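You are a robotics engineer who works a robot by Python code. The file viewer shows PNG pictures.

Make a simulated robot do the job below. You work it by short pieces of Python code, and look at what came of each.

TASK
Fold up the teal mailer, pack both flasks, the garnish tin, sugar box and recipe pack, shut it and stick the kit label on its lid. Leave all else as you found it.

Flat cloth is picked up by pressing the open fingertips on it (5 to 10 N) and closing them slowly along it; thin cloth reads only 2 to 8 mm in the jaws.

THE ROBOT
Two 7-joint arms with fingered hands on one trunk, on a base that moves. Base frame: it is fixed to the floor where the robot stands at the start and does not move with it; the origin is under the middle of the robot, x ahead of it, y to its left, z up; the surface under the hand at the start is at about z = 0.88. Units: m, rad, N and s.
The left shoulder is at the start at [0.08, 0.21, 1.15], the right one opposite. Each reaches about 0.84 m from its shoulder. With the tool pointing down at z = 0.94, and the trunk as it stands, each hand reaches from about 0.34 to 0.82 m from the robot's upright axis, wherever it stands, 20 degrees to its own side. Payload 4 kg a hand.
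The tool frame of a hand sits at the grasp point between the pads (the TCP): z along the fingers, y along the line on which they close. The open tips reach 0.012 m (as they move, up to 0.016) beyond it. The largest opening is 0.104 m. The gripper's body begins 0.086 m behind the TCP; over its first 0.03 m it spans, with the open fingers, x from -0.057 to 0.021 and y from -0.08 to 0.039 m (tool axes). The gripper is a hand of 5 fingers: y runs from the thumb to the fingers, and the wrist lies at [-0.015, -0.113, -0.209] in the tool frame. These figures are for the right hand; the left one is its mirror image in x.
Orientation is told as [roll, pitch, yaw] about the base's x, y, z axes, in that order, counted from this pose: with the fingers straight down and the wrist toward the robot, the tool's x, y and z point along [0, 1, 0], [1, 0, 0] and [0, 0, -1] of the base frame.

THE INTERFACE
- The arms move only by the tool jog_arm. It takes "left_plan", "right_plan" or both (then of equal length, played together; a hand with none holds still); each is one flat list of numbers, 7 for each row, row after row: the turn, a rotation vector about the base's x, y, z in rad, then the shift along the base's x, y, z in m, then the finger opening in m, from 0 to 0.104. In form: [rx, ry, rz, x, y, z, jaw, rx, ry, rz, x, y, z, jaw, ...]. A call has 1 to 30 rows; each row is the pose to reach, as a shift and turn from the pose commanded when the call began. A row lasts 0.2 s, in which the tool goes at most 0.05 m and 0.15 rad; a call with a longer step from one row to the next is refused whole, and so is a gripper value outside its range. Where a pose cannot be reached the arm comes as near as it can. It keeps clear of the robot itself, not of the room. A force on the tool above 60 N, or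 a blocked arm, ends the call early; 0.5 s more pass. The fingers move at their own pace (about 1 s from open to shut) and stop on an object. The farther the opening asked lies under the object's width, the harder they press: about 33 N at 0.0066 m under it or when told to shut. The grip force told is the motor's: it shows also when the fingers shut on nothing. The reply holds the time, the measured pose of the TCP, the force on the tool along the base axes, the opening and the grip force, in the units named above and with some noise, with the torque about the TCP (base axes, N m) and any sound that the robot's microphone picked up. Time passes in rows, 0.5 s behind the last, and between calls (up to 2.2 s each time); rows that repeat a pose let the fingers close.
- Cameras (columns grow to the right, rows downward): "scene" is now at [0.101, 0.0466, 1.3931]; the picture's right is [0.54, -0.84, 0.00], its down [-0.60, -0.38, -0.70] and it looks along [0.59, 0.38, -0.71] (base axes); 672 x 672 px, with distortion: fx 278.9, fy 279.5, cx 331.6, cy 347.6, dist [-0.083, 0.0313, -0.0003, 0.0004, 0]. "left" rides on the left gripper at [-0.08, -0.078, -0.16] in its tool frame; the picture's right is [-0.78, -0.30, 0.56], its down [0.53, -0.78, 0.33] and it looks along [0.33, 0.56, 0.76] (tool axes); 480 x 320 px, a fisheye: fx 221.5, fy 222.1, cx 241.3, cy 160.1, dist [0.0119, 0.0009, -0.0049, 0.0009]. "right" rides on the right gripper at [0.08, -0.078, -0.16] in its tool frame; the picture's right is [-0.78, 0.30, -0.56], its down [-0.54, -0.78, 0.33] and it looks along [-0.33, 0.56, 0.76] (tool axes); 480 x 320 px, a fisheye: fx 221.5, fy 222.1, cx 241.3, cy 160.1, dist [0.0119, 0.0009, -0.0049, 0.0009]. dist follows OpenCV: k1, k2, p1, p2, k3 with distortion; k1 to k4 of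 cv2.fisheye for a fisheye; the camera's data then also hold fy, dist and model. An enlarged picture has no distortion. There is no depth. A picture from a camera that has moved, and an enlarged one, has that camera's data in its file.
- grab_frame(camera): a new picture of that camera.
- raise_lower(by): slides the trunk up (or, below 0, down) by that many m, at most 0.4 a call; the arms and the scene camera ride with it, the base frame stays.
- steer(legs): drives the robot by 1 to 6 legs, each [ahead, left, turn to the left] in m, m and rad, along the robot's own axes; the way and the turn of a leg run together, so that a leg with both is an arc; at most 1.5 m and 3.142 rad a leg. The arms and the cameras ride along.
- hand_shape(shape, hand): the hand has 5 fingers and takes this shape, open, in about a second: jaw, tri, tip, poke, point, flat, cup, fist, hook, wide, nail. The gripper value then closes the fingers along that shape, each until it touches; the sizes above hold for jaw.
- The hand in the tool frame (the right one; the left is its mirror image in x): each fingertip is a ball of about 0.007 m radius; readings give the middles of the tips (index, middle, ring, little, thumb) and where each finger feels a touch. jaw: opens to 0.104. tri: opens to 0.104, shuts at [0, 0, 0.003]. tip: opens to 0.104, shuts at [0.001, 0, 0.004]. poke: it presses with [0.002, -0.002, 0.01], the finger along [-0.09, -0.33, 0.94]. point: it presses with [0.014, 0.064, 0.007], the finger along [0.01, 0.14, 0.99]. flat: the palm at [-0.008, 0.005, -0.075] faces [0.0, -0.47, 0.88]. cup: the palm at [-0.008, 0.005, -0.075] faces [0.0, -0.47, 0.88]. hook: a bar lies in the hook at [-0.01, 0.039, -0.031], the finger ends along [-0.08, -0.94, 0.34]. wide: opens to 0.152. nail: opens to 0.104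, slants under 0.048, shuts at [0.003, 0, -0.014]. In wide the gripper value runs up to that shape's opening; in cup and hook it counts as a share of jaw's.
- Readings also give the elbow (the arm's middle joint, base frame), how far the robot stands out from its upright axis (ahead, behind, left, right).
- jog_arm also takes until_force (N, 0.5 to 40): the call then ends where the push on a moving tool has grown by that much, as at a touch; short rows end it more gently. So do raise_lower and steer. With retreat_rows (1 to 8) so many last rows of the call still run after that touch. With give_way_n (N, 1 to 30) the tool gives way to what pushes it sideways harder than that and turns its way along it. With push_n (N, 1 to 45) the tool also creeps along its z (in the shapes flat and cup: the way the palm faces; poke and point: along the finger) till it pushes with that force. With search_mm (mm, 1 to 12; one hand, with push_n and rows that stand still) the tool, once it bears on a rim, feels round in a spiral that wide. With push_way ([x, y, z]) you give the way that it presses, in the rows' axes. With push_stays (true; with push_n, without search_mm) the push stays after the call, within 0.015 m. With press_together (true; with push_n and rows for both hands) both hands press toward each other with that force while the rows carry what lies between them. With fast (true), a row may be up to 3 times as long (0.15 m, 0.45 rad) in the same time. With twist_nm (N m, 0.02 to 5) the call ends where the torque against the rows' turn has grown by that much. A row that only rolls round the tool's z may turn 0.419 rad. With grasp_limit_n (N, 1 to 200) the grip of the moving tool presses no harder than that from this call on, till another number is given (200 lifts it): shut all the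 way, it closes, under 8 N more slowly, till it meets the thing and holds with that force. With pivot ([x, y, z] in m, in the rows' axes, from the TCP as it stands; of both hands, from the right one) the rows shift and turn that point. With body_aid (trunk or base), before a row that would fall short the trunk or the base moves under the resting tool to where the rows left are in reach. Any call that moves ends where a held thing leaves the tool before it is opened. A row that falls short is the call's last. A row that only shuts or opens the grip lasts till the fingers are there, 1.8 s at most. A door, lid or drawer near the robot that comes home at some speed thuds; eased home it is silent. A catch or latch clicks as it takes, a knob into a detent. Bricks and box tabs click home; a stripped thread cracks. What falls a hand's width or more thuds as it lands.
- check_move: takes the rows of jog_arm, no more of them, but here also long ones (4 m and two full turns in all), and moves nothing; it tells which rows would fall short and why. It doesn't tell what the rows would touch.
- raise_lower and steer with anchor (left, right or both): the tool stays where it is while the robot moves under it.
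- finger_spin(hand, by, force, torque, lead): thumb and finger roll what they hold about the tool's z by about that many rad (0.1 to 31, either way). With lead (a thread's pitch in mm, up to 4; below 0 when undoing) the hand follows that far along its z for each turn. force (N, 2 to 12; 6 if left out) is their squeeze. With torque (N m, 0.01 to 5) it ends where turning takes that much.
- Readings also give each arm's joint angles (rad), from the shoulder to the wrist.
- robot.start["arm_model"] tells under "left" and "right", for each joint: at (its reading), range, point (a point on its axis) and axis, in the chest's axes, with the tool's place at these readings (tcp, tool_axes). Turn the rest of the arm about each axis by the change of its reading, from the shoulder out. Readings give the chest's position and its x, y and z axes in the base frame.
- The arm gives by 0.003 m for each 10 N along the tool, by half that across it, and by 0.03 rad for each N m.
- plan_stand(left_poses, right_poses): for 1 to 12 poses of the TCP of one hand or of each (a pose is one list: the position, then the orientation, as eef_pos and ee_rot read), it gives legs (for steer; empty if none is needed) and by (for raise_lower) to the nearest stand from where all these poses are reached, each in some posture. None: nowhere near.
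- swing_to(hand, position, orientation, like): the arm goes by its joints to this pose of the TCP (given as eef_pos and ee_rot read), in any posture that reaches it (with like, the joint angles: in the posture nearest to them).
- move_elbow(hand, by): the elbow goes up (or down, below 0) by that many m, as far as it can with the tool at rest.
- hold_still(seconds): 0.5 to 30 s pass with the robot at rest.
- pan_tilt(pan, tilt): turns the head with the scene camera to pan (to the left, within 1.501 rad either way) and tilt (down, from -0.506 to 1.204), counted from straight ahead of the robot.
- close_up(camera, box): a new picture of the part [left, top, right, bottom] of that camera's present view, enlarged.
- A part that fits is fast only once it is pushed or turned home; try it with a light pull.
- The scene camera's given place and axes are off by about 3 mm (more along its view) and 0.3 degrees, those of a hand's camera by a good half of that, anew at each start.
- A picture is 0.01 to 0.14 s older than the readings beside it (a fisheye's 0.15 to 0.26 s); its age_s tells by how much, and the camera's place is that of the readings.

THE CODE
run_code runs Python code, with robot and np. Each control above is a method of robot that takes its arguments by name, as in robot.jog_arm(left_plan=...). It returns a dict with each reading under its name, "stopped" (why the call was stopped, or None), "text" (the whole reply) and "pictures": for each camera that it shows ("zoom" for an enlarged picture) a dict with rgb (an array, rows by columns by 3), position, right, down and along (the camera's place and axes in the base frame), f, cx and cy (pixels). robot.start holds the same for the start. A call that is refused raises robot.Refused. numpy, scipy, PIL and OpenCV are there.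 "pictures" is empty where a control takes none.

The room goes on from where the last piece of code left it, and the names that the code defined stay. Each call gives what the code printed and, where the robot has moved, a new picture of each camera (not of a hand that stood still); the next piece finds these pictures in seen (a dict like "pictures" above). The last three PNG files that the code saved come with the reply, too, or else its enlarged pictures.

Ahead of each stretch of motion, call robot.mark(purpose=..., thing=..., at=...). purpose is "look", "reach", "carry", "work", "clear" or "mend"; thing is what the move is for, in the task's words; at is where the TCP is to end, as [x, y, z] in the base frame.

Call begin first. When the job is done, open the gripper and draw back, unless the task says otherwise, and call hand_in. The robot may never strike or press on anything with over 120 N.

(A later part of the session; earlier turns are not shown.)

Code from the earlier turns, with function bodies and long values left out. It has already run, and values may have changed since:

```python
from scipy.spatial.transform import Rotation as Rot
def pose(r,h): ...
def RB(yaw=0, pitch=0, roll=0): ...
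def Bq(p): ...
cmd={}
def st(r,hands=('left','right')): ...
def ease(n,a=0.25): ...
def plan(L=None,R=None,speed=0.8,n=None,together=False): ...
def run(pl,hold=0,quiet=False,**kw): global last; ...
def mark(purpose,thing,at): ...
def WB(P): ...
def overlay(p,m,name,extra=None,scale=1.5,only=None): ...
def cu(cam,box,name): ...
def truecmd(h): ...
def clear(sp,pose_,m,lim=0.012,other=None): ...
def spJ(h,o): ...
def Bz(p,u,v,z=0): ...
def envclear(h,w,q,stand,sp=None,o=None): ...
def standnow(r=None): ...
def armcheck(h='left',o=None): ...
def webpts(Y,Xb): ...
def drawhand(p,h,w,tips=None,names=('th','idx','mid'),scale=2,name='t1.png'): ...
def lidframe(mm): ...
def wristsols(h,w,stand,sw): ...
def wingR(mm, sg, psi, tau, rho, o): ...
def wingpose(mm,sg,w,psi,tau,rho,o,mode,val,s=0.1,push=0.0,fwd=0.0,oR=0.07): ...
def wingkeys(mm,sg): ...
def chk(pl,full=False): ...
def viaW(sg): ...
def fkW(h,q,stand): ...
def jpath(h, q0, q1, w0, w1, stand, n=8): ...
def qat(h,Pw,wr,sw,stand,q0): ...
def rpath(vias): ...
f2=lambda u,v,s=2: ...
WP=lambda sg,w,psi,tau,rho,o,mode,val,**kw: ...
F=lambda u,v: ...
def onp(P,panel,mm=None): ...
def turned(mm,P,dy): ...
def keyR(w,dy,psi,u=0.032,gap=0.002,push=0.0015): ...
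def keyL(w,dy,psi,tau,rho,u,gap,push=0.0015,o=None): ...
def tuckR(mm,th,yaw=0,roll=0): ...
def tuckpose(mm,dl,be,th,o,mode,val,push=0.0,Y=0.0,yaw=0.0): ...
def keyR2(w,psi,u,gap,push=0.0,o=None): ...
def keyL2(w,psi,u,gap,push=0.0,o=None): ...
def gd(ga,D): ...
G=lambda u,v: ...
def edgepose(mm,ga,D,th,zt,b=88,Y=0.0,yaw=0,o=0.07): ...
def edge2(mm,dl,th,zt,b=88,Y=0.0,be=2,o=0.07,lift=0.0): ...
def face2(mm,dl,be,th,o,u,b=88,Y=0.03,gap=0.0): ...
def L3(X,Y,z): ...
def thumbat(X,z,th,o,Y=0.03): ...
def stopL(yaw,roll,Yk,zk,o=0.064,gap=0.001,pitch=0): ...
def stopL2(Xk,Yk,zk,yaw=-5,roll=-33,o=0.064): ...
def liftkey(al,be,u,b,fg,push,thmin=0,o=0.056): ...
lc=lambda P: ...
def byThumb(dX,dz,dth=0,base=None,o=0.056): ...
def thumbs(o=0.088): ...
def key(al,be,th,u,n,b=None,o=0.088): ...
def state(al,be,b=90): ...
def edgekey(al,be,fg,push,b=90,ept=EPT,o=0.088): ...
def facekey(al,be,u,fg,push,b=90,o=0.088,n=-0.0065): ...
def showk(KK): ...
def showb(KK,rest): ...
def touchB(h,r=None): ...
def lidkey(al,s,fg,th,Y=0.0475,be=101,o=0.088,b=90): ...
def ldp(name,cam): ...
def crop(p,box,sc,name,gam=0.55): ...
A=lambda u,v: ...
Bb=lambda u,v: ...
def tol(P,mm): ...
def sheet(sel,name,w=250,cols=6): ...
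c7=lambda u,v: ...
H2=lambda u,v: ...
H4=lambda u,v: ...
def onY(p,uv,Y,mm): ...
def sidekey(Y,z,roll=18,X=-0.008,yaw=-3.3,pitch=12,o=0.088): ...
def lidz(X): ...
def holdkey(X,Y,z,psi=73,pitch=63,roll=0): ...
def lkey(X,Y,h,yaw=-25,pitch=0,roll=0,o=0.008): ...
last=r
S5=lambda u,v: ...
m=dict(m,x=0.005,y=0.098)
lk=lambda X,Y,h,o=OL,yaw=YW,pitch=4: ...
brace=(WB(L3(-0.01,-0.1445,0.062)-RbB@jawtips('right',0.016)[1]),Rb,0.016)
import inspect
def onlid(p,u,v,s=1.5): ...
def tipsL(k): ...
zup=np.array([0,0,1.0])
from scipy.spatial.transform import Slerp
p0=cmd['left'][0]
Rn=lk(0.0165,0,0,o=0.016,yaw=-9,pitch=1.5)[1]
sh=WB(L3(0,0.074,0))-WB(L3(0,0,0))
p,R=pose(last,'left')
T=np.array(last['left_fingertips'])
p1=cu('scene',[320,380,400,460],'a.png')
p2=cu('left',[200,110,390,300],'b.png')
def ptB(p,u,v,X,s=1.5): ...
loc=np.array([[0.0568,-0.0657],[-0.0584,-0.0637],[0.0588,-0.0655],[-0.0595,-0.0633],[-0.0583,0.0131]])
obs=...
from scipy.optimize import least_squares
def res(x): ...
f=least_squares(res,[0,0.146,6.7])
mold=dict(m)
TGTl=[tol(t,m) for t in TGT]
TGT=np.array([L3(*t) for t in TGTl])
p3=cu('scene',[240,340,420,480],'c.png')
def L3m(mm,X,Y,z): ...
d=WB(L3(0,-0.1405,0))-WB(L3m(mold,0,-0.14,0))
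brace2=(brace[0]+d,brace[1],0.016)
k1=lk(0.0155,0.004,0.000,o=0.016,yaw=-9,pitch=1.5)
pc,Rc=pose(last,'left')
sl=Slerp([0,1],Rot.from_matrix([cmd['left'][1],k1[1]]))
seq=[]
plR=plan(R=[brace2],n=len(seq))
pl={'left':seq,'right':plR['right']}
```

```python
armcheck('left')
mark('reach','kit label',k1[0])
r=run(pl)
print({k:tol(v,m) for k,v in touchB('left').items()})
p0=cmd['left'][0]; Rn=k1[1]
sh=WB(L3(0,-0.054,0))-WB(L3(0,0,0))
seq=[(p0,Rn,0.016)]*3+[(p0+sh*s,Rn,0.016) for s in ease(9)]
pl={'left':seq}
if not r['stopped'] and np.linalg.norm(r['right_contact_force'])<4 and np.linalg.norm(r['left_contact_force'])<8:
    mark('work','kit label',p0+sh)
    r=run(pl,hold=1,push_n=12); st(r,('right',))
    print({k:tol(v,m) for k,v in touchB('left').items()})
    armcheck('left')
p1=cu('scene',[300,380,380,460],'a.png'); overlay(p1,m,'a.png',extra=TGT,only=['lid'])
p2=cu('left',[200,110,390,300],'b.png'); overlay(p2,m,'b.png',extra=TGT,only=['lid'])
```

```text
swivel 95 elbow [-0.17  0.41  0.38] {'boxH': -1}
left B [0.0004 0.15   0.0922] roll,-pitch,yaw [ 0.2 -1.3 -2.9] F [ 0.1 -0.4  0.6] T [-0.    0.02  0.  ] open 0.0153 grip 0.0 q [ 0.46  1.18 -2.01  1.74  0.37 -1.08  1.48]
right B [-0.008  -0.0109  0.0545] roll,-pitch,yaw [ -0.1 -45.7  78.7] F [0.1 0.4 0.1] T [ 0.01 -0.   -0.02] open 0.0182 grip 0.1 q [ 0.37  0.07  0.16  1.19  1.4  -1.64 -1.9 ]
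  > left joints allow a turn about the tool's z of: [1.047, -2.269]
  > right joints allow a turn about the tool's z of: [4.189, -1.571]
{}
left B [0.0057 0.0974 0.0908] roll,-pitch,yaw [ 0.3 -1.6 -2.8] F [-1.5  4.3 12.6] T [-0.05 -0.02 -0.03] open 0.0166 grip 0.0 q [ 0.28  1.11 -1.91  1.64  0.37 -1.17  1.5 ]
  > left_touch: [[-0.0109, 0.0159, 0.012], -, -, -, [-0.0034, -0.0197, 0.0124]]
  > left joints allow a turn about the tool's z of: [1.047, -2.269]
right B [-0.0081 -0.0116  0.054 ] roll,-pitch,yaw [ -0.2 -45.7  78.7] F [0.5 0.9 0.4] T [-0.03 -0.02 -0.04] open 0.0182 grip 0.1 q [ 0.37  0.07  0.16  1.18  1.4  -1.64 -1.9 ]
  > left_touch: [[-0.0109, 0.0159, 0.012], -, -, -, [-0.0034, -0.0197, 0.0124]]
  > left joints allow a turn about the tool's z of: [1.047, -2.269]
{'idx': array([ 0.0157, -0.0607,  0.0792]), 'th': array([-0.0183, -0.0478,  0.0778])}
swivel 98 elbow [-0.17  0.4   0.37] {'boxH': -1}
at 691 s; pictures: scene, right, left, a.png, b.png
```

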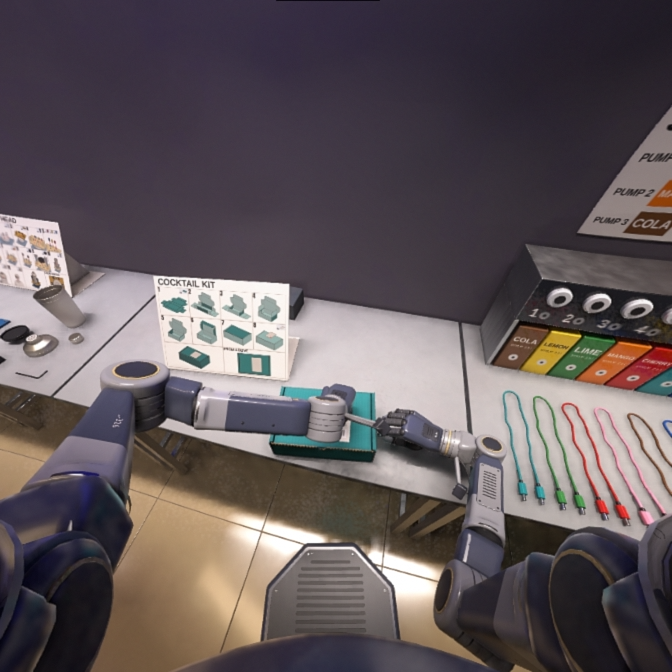

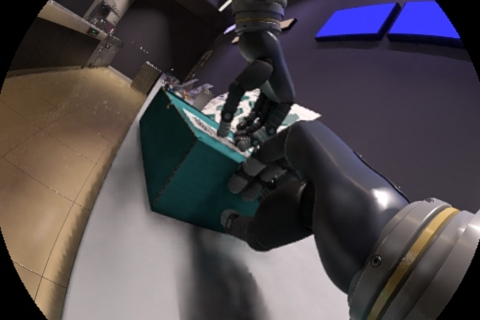

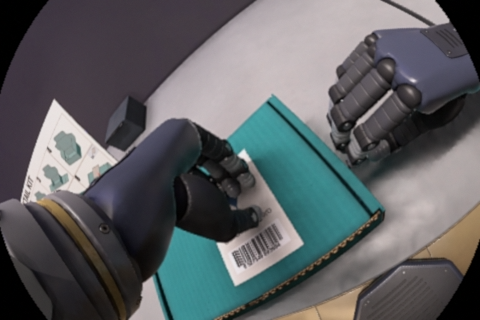

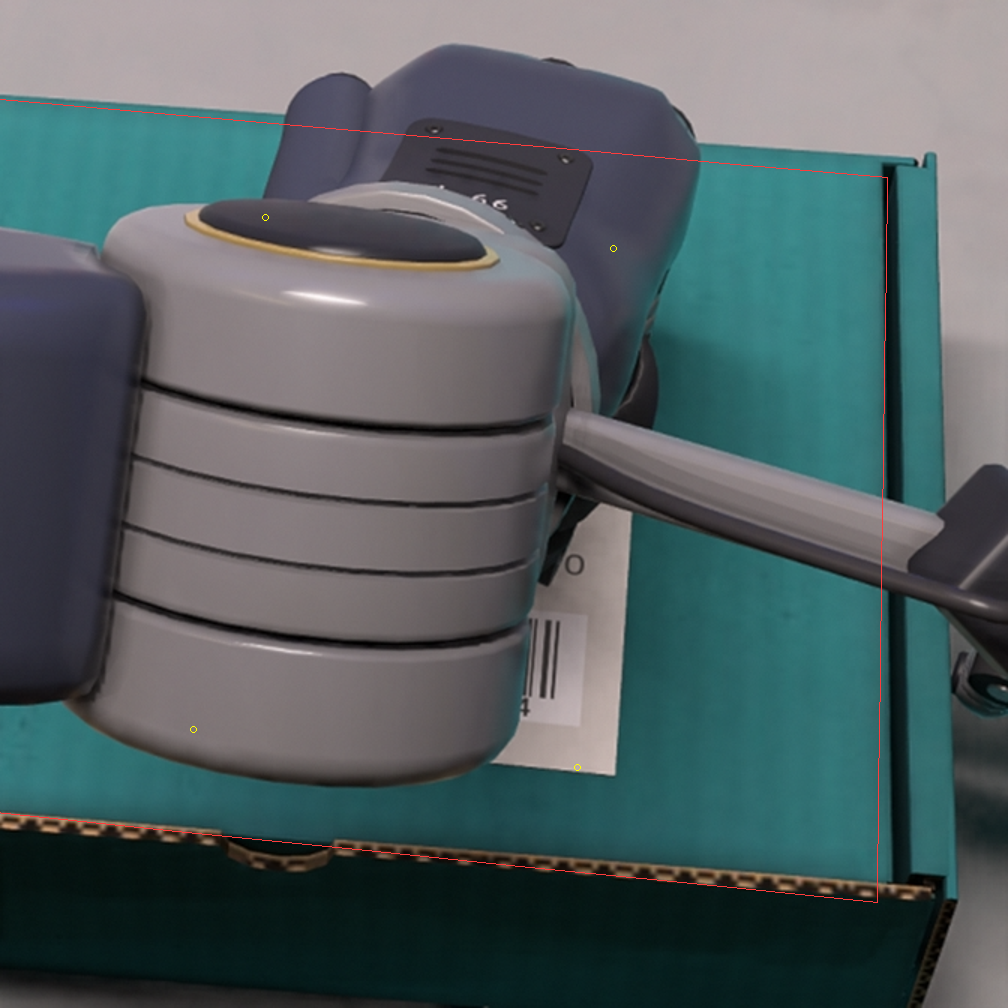

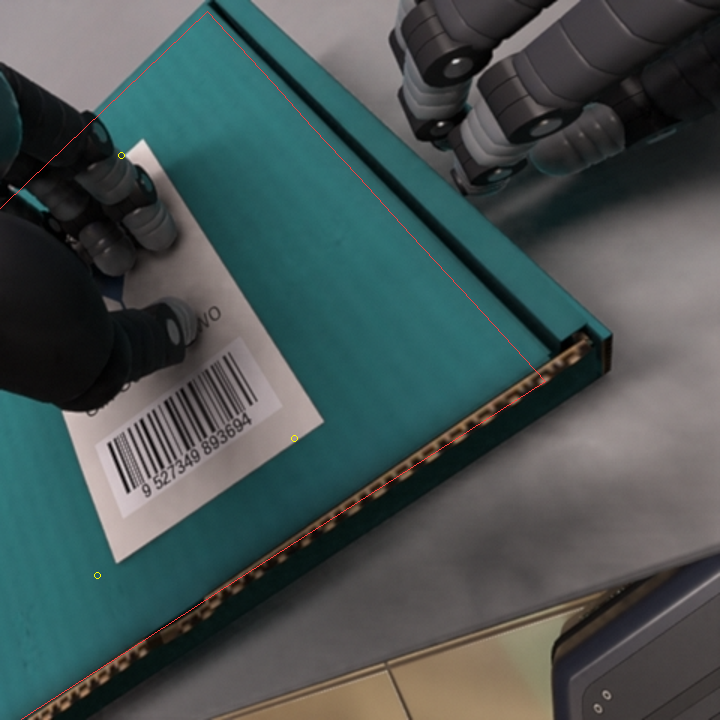

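```python
truecmd('left')
o3=0.084
k1=lk(0.049,-0.001,0.001,o=o3,yaw=-5,pitch=2.2)
pc,Rc=pose(last,'left')
sl=Slerp([0,1],Rot.from_matrix([cmd['left'][1],k1[1]]))
seq=[]
for s,hh,o in ((0,0.002,0.016),(0.05,0.007,0.016),(0.25,0.010,o3),(0.55,0.010,o3),(0.82,0.009,o3),(0.97,0.007,o3),(1,0.003,o3),(1,0.0008,o3)):
    seq.append((pc*(1-s)+k1[0]*s+zup*hh,sl(s).as_matrix(),o))
pl={'left':seq}; print(chk(pl))
mark('reach','kit label',k1[0])
r=run(pl)
print({k:tol(v,m) for k,v in touchB('left').items()})
p,R=pose(last,'left'); T=np.array(last['left_fingertips'])
for t in T: print(tol(Bq(p+R@t),m), round(lidz(tol(Bq(p+R@t),m)[0]),4))
p2=cu('left',[200,110,390,300],'b.png'); overlay(p2,m,'b.png',extra=TGT,only=['lid'])
```

```text
left commanded [0.0052 0.0948 0.0858] was [0.0057 0.0974 0.0908]
every row is in reach
left B [-0.001   0.1449  0.0928] roll,-pitch,yaw [ 0.1 -2.1  1.2] F [ 0.2 -0.4 -0.1] T [ 0.03 -0.   -0.03] open 0.0857 grip 0.0 q [ 0.44  1.11 -1.97  1.73  0.32 -1.17  1.52]
  > left joints allow a turn about the tool's z of: [1.047, -2.094]
{}
[ 0.0479 -0.0105  0.0902] 0.0806
[0.0495 0.0074 0.0911] 0.0807
[0.0509 0.0246 0.0941] 0.0808
[0.0528 0.0391 0.11  ] 0.0808
[-0.0505  0.005   0.088 ] 0.0759
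at 693 s; pictures: scene, left, b.png
```

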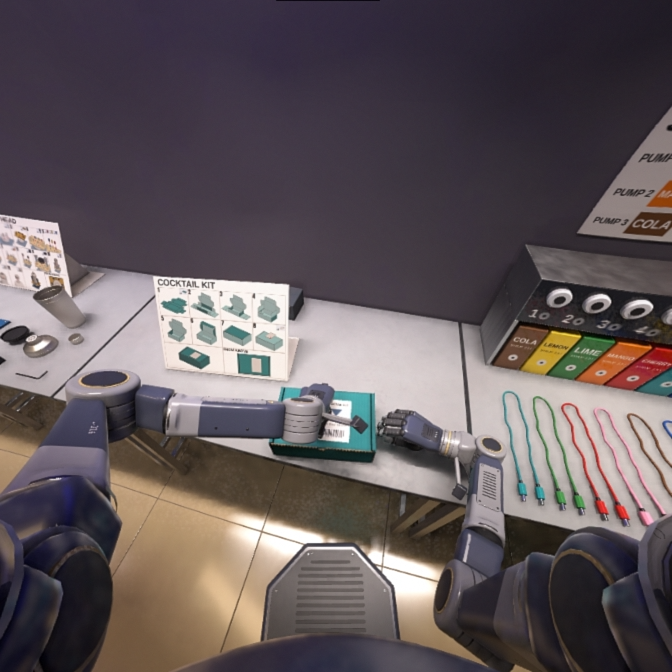

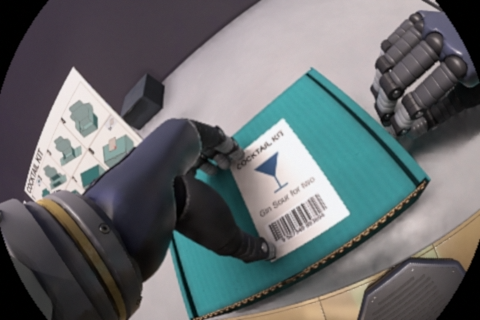

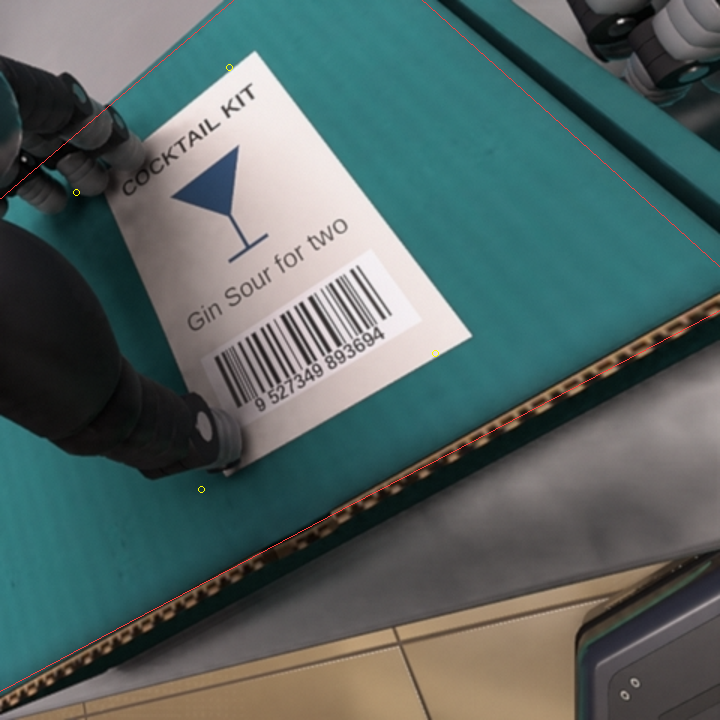

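```python
p0=cmd['left'][0]+WB(L3(0.0015,0,0))-WB(L3(0,0,0))-zup*0.001; Rn=lk(0.049,0,0,o=o3,yaw=-5,pitch=2.4)[1]
sh=WB(L3(0.001,-0.069,0))-WB(L3(0,0,0))
seq=[(p0,Rn,o3)]*4+[(p0+sh*s,Rn,o3) for s in ease(11)]
pl={'left':seq}; print(chk(pl))
mark('work','kit label',p0+sh)
r=run(pl,hold=1,push_n=12); st(r,('right',))
print({k:tol(v,m) for k,v in touchB('left').items()})
p1=cu('scene',[300,380,380,460],'a.png'); overlay(p1,m,'a.png',extra=TGT,only=['lid'])
p2=cu('left',[200,110,390,300],'b.png'); overlay(p2,m,'b.png',extra=TGT,only=['lid'])
p3=cu('right',[150,70,270,190],'c.png')
```

```text
every row is in reach
left B [0.0123 0.0794 0.0898] roll,-pitch,yaw [ 0.3 -1.9  1.2] F [ 0.8  4.3 12.6] T [ 0.06  0.37 -0.07] open 0.0856 grip 4.7 q [ 0.19  1.04 -1.83  1.58  0.33 -1.25  1.52]
  > left_touch: [[-0.0083, 0.0491, 0.0116], [0.0083, 0.0506, 0.0121], -, -, [0.0016, -0.0524, 0.0111]]
  > left joints allow a turn about the tool's z of: [1.047, -2.269]
right B [-0.0078 -0.0118  0.0543] roll,-pitch,yaw [ -0.1 -45.7  78.7] F [-0.2 -0.5  0. ] T [-0.02 -0.01  0.03] open 0.0182 grip 0.0 q [ 0.37  0.07  0.16  1.18  1.4  -1.64 -1.91]
  > left_touch: [[-0.0083, 0.0491, 0.0116], [0.0083, 0.0506, 0.0121], -, -, [0.0016, -0.0524, 0.0111]]
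  > left joints allow a turn about the tool's z of: [1.047, -2.269]
{'idx': array([ 0.0544, -0.0786,  0.0798]), 'mid': array([ 0.0574, -0.0622,  0.0794]), 'th': array([-0.0458, -0.0599,  0.077 ])}
at 697 s; pictures: scene, left, a.png, b.png, c.png
```

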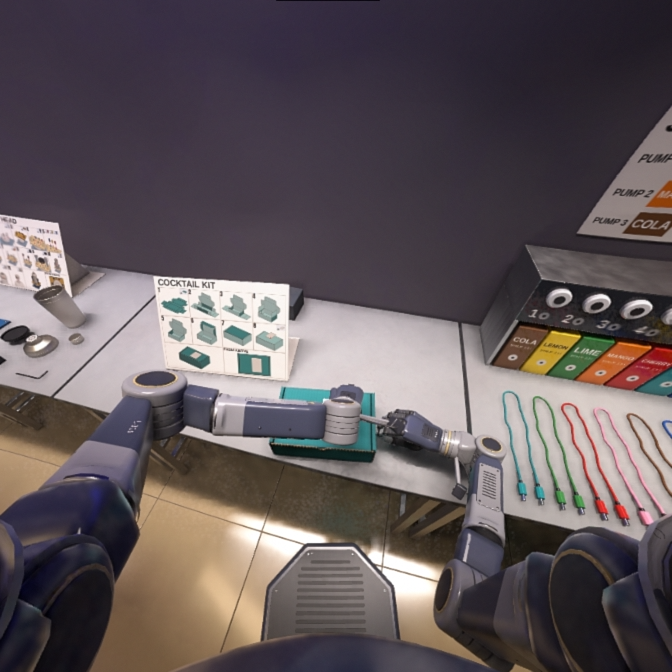

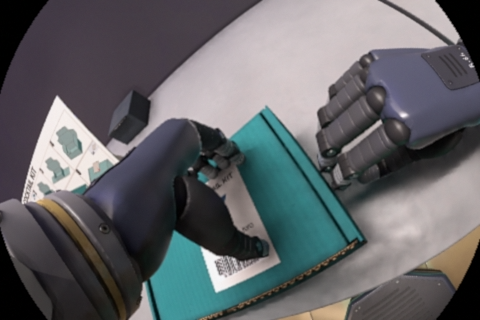

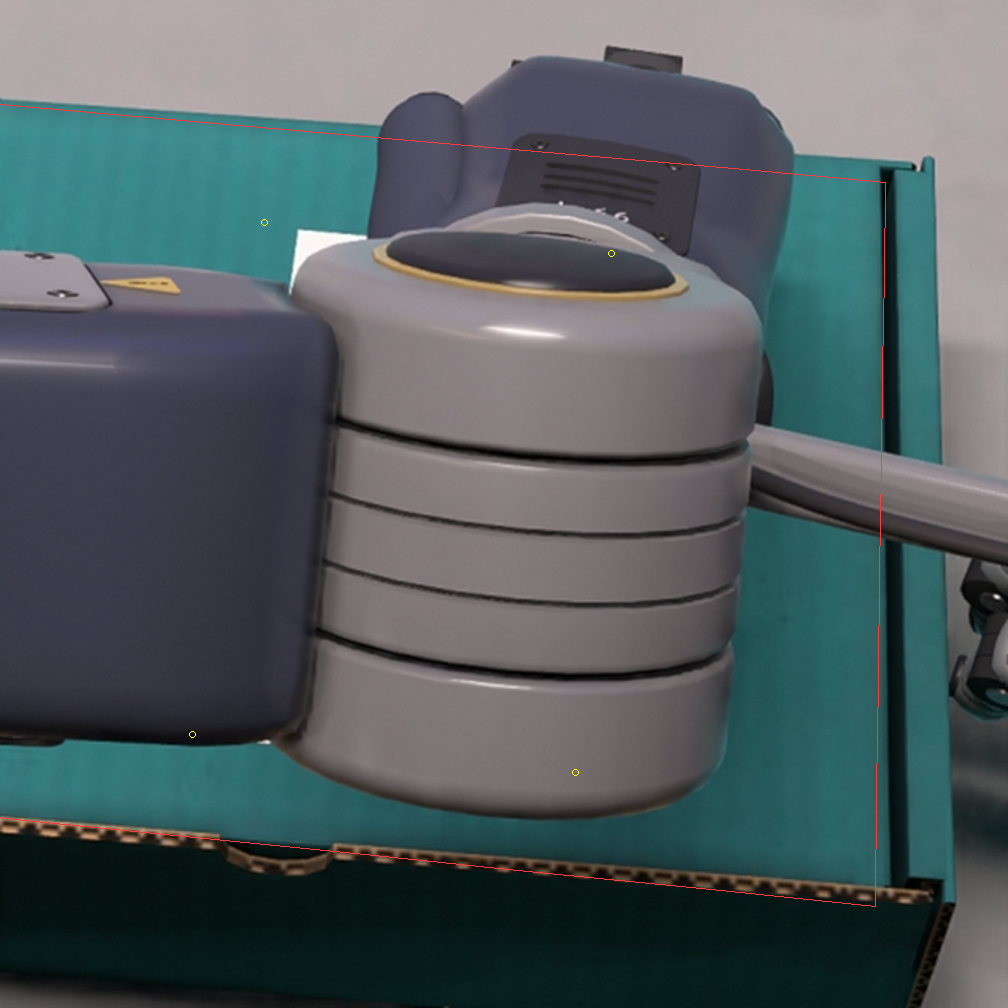

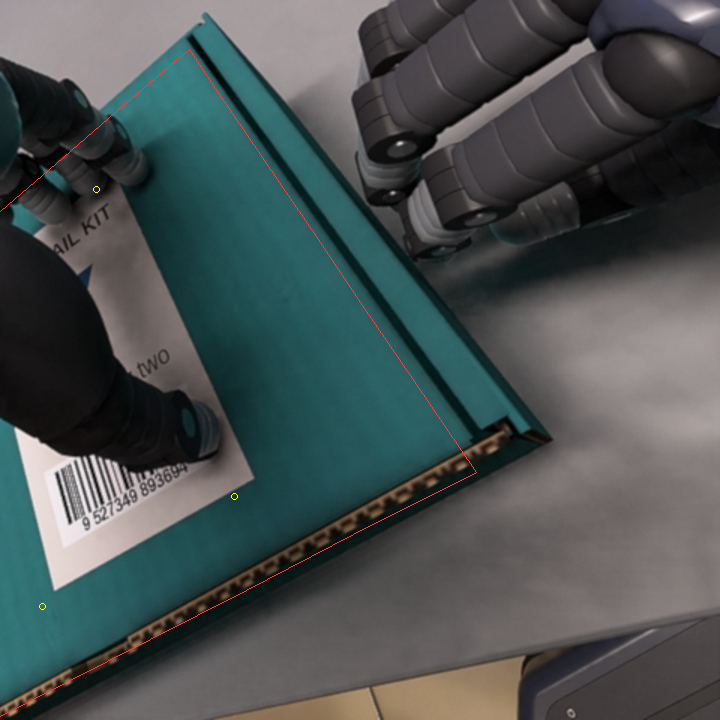

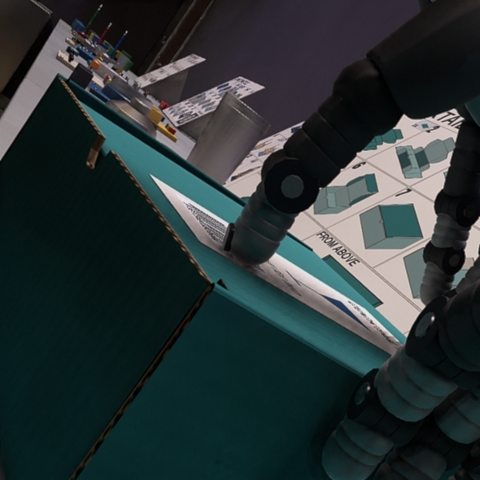

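```python
truecmd('left')
pc,Rc=pose(last,'left')
Rk=cmd['left'][1]
park=(WB(np.array([0.0,0.20,0.33])),RB(-8,22,-10),0.084)
w=[(pc+zup*0.004,Rk,o3),(pc+zup*0.03,Rk,o3),(WB(np.array([0.008,0.11,0.19])),RB(-2,10,-4),o3),park]
pl=plan(L=w,speed=0.7); print(len(pl['left']),chk(pl))
for s in pl['left']: print(Bq(s[0]), clear(spJ('left',o3),s[:2],m,other=(spJ('right',0.016),cmd['right'])))
q=np.array(last['left_joint angles'])
print({k:round(v,3) for k,v in envclear('left',park,q,standnow())[0].items() if k.endswith('H') or k=='wall'})
```

```text
left commanded [0.0094 0.0765 0.0854] was [0.0123 0.0794 0.0898]
10 every row is in reach
[0.0123 0.0794 0.0991] lid:midT 6
[0.0122 0.0798 0.1265] 
[0.0106 0.0909 0.1567] 
[0.0083 0.1077 0.1858] 
[0.0065 0.1228 0.2142] 
[0.0049 0.1389 0.2421] 
[0.0033 0.1561 0.2696] 
[0.0018 0.1745 0.2964] 
[0.0006 0.1909 0.3185] 
[0.   0.2  0.33] 
{'cardH': np.float64(0.25), 'dispH': np.float64(0.445), 'wall': np.float64(0.497), 'boxH': np.float64(0.222)}
at 697 s; pictures: scene
```

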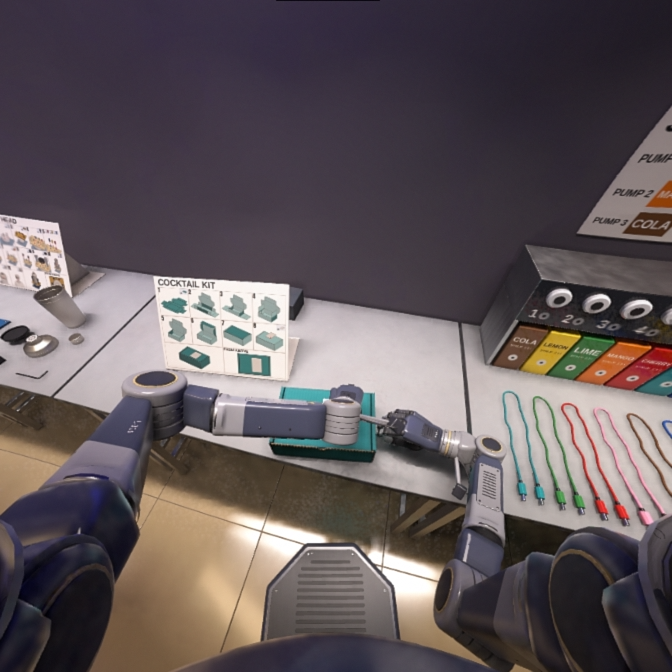

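```python
pl={'left':[(pc+zup*0.002,Rk,o3)]+list(pl['left'])}
mark('clear','kit label',park[0])
r=run(pl); armcheck('left')
p1=cu('scene',[265,370,385,470],'a.png')
p3=cu('right',[150,70,270,190],'b.png')
p2=cu('left',[190,90,350,250],'c.png')
```

```text
left B [0.0113 0.0801 0.0946] roll,-pitch,yaw [ 0.2 -2.1  1.1] F [ 0.  -0.5 -0.2] T [-0.01  0.   -0.01] open 0.0829 grip 0.1 q [ 0.21  1.04 -1.81  1.6   0.32 -1.27  1.5 ]
  > left joints allow a turn about the tool's z of: [0.873, -2.269]
  > stopped in row 3 (left hand): the held thing left the tool; the commanded pose is now the measured one
STOPPED stopped in row 3 (left hand): the held thing left the tool; the commanded pose is now the measured one
swivel 105 elbow [-0.17  0.38  0.35] {'boxH': 1}
at 698 s; pictures: scene, left, a.png, b.png, c.png
```

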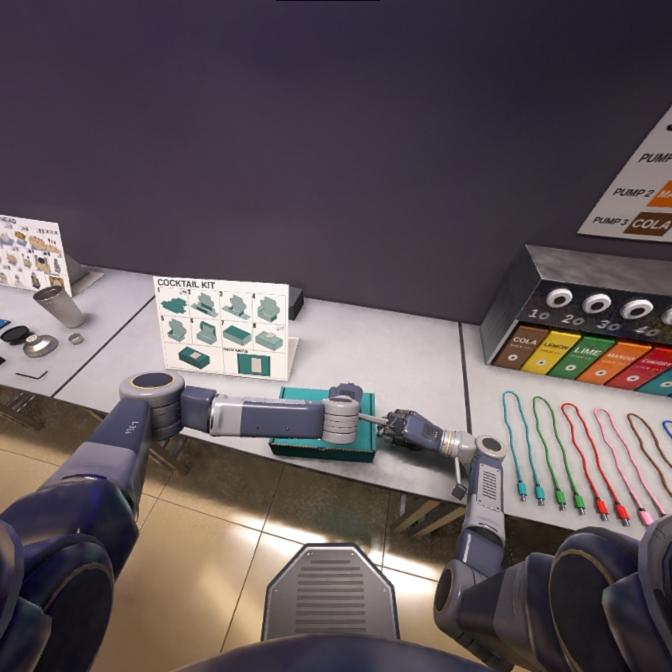

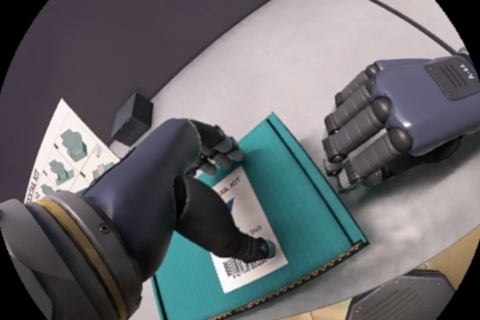

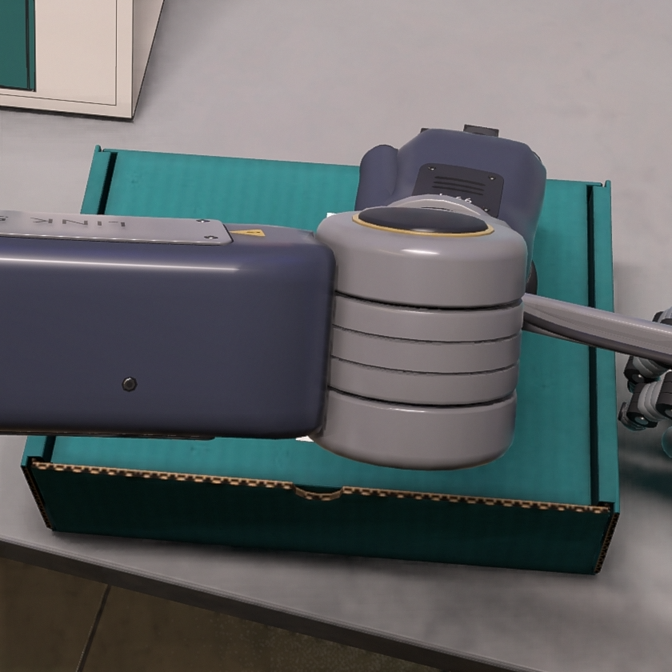

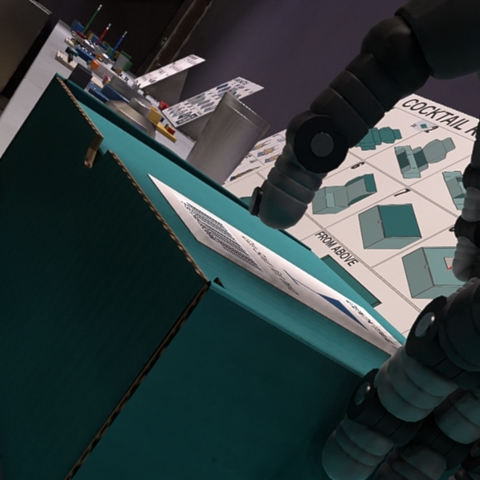

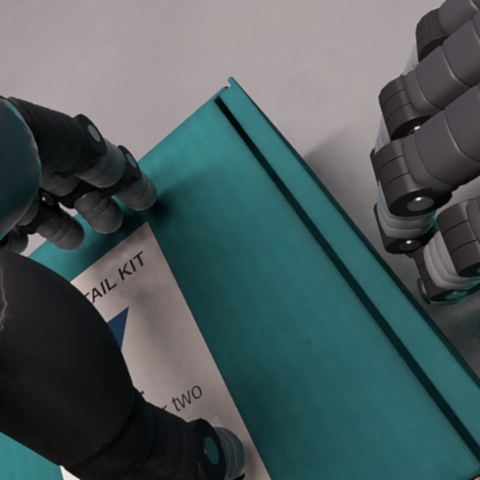

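```python
pc,Rc=cmd['left']
wL=[(pc+zup*0.03,Rc,o3),(WB(np.array([0.008,0.11,0.19])),RB(-2,10,-4),o3),park]
pr,Rr=cmd['right']
parkR=(WB(np.array([-0.03,-0.10,0.26])),RB(55,48,0),0.084)
wR=[(pr+WB(np.array([0,-0.03,0.015]))-WB(np.zeros(3)),Rr,0.016),(WB(np.array([-0.015,-0.075,0.15])),RB(68,47,0),0.06),parkR]
pl=plan(L=wL,R=wR,speed=0.7); print(len(pl['left']),chk(pl))
for a,b in zip(pl['left'],pl['right']): print(Bq(b[0]), round(b[2],3), clear(spJ('right',b[2]),b[:2],m,other=(spJ('left',a[2]),a[:2])), '|', clear(spJ('left',a[2]),a[:2],m))
q=np.array(last['right_joint angles'])
print({k:round(v,3) for k,v in envclear('right',parkR,q,standnow())[0].items()})
armcheck('right')
```

```text
10 every row is in reach
[-0.008  -0.0246  0.0586] 0.016  | 
[-0.0085 -0.043   0.0703] 0.017  | 
[-0.0105 -0.0559  0.0916] 0.031  | 
[-0.0122 -0.0658  0.1187] 0.045  | 
[-0.0146 -0.074   0.1466] 0.058  | 
[-0.0177 -0.0815  0.1725] 0.065  | 
[-0.0211 -0.0884  0.1987] 0.071  | 
[-0.0247 -0.0942  0.2253] 0.077  | 
[-0.0281 -0.0983  0.2479] 0.081  | 
[-0.03 -0.1   0.26] 0.084  | 
{'cardH': np.float64(0.458), 'cardA': np.float64(0.53), 'dispH': np.float64(0.627), 'dispA': np.float64(0.696), 'wall': np.float64(0.533), 'boxA': np.float64(0.187), 'boxH': np.float64(0.185)}
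swivel -179 elbow [-0.31 -0.15  0.2 ] {'boxH': 2}
at 698 s; pictures: scene
```

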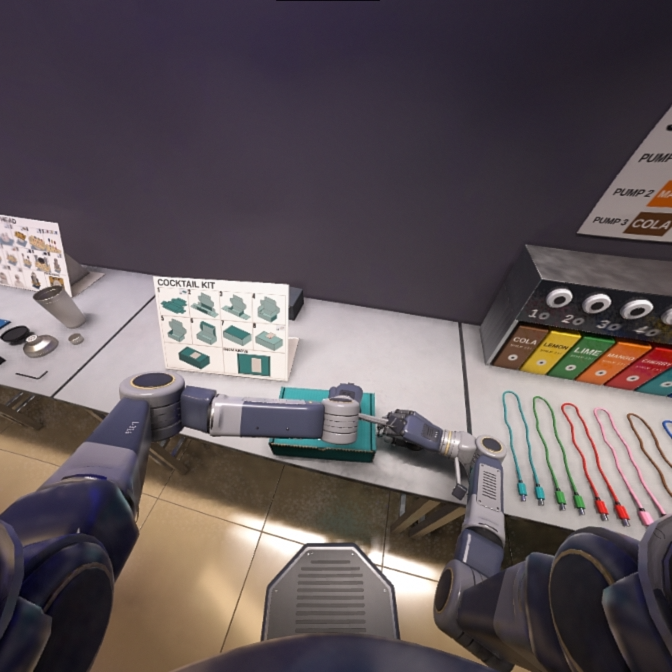

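```python
p3=cu('right',[180,105,240,165],'a.png')
p4=cu('right',[205,120,265,180],'b.png')
p5=cu('left',[205,200,305,300],'c.png')
```

```text
at 698 s; pictures: a.png, b.png, c.png
```

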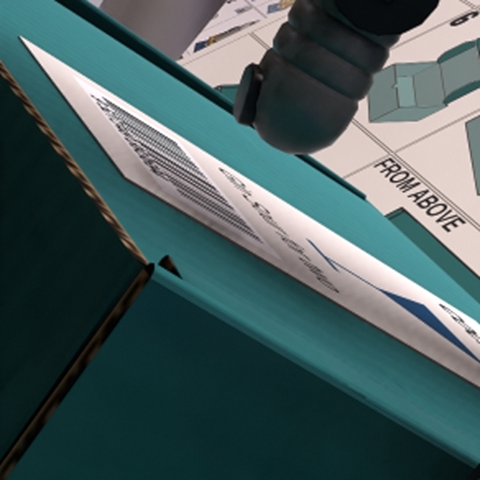

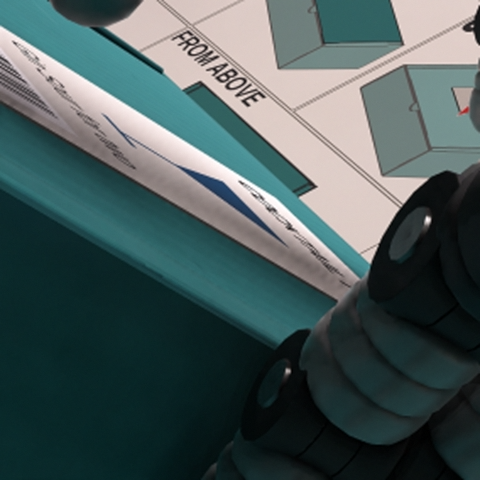

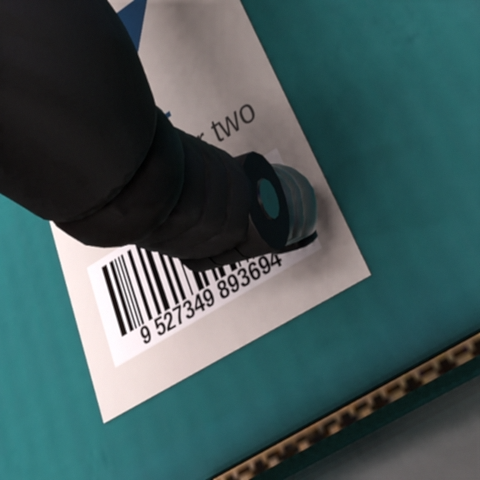

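```python
mark('clear','teal mailer',park[0])
r=run(pl); armcheck('left'); armcheck('right')
p1=cu('scene',[265,370,385,470],'a.png')
p2=cu('left',[170,110,350,290],'b.png')
p3=cu('right',[130,100,310,280],'c.png')
```

```text
left B [-0.0005  0.1989  0.3311] roll,-pitch,yaw [-10.3 -21.8  -7.9] F [ 0.2 -1.1 -0.5] T [-0.01 -0.01 -0.03] open 0.0828 grip 0.0 q [ 0.97  1.44 -1.59  2.22  0.65 -0.92  1.18]
right B [-0.0289 -0.0997  0.2608] roll,-pitch,yaw [ -0.1 -47.7  55.2] F [-0.2 -0.5 -0.5] T [0.02 0.01 0.04] open 0.083 grip 0.0 q [ 0.56 -0.13  0.34  2.03  1.55 -1.66 -1.24]
  > left joints allow a turn about the tool's z of: [0.349, -1.92]
  > right joints allow a turn about the tool's z of: [0.873, -0.524]
swivel 96 elbow [-0.31  0.54  0.46] {}
swivel 177 elbow [-0.37 -0.13  0.2 ] {}
at 701 s; pictures: scene, right, left, a.png, b.png, c.png
```

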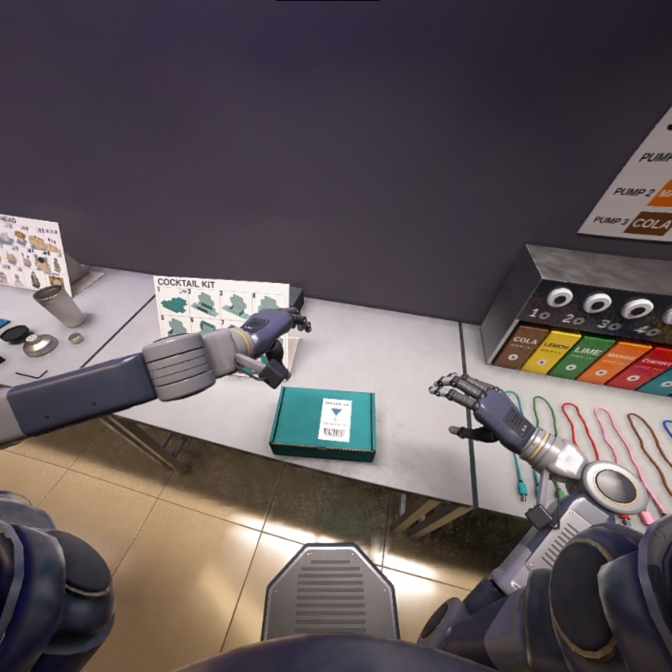

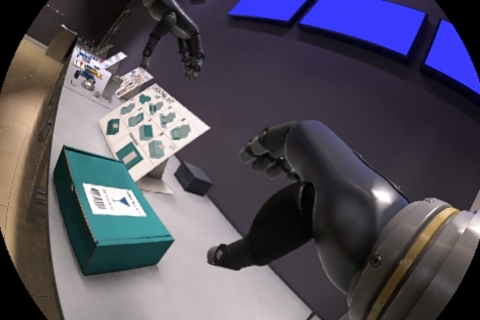

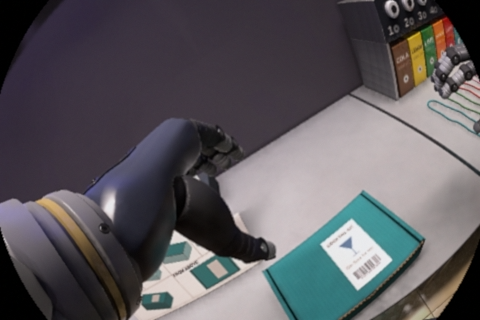

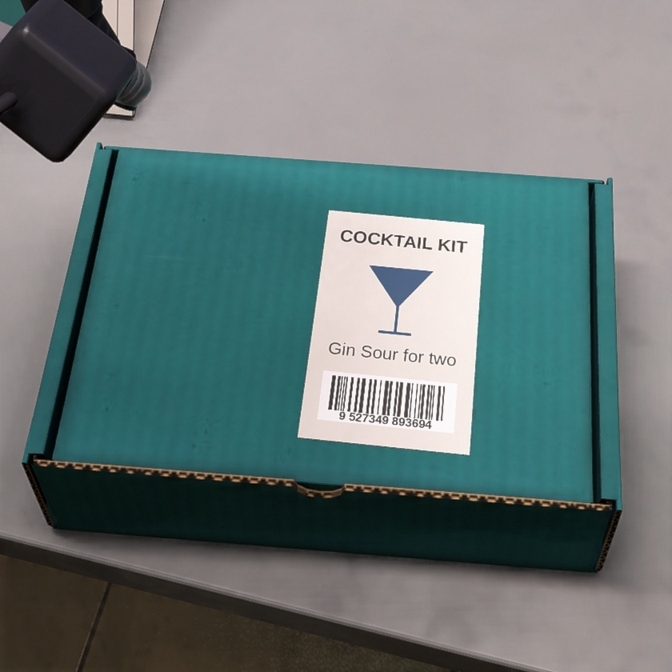

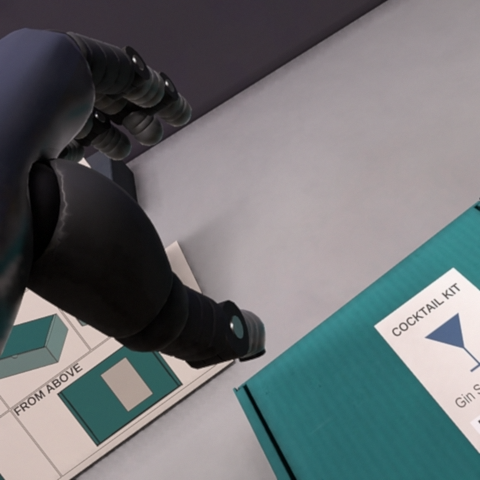

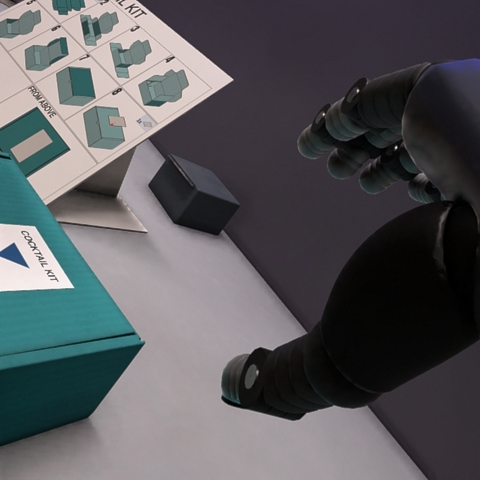

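```python
import cv2
def rel(box,lab):
    H=cv2.getPerspectiveTransform(np.float32(box),np.float32([[0,0],[1,0],[1,1],[0,1]]))
    return cv2.perspectiveTransform(np.float32(lab)[None],H)[0]
a=rel([(98,146),(612,180),(622,512),(23,462)],[(329,210),(484,224),(470,455),(298,437)])
b=rel([(392,449),(553,463),(554,560),(397,545)],[(462,471),(508,474),(509,541),(463,537)])
print(a.round(3),b.round(3),((a-b)*[280,160]).round(1))
pa=cu('right',[45,135,185,285],'a.png')
pb=cu('scene',[0,200,320,440],'b.png')
pc_=cu('scene',[420,230,672,540],'c.png')
```

```text
[[0.467 0.17 ]
 [0.76  0.182]
 [0.75  0.882]
 [0.458 0.871]] [[0.435 0.162]
 [0.721 0.151]
 [0.718 0.844]
 [0.427 0.848]] [[ 8.9  1.3]
 [10.7  4.9]
 [ 8.7  6.1]
 [ 8.6  3.8]]
at 701 s; pictures: a.png, b.png, c.png
```

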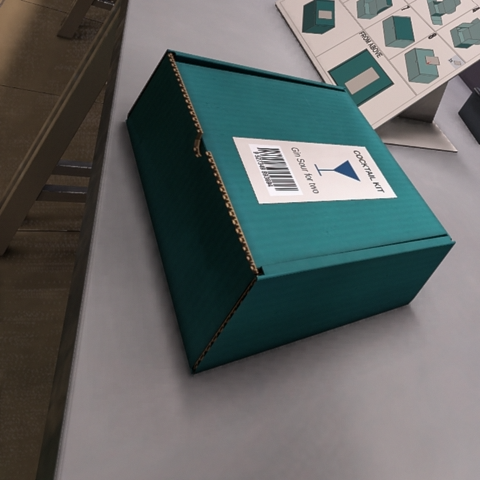

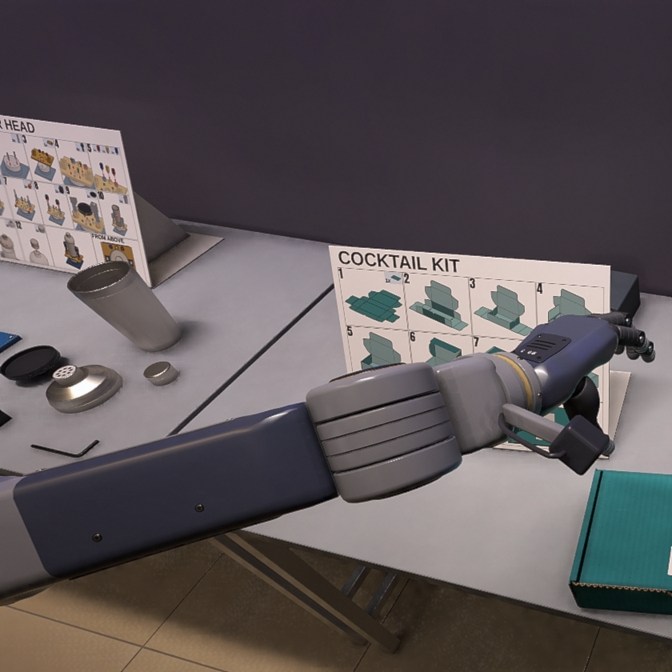

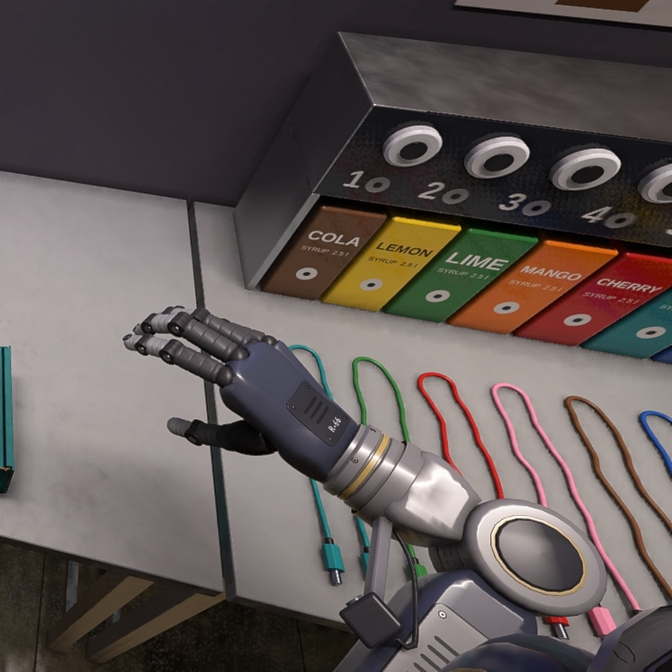

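Request:
hand_in()

```text
Handed in.
```

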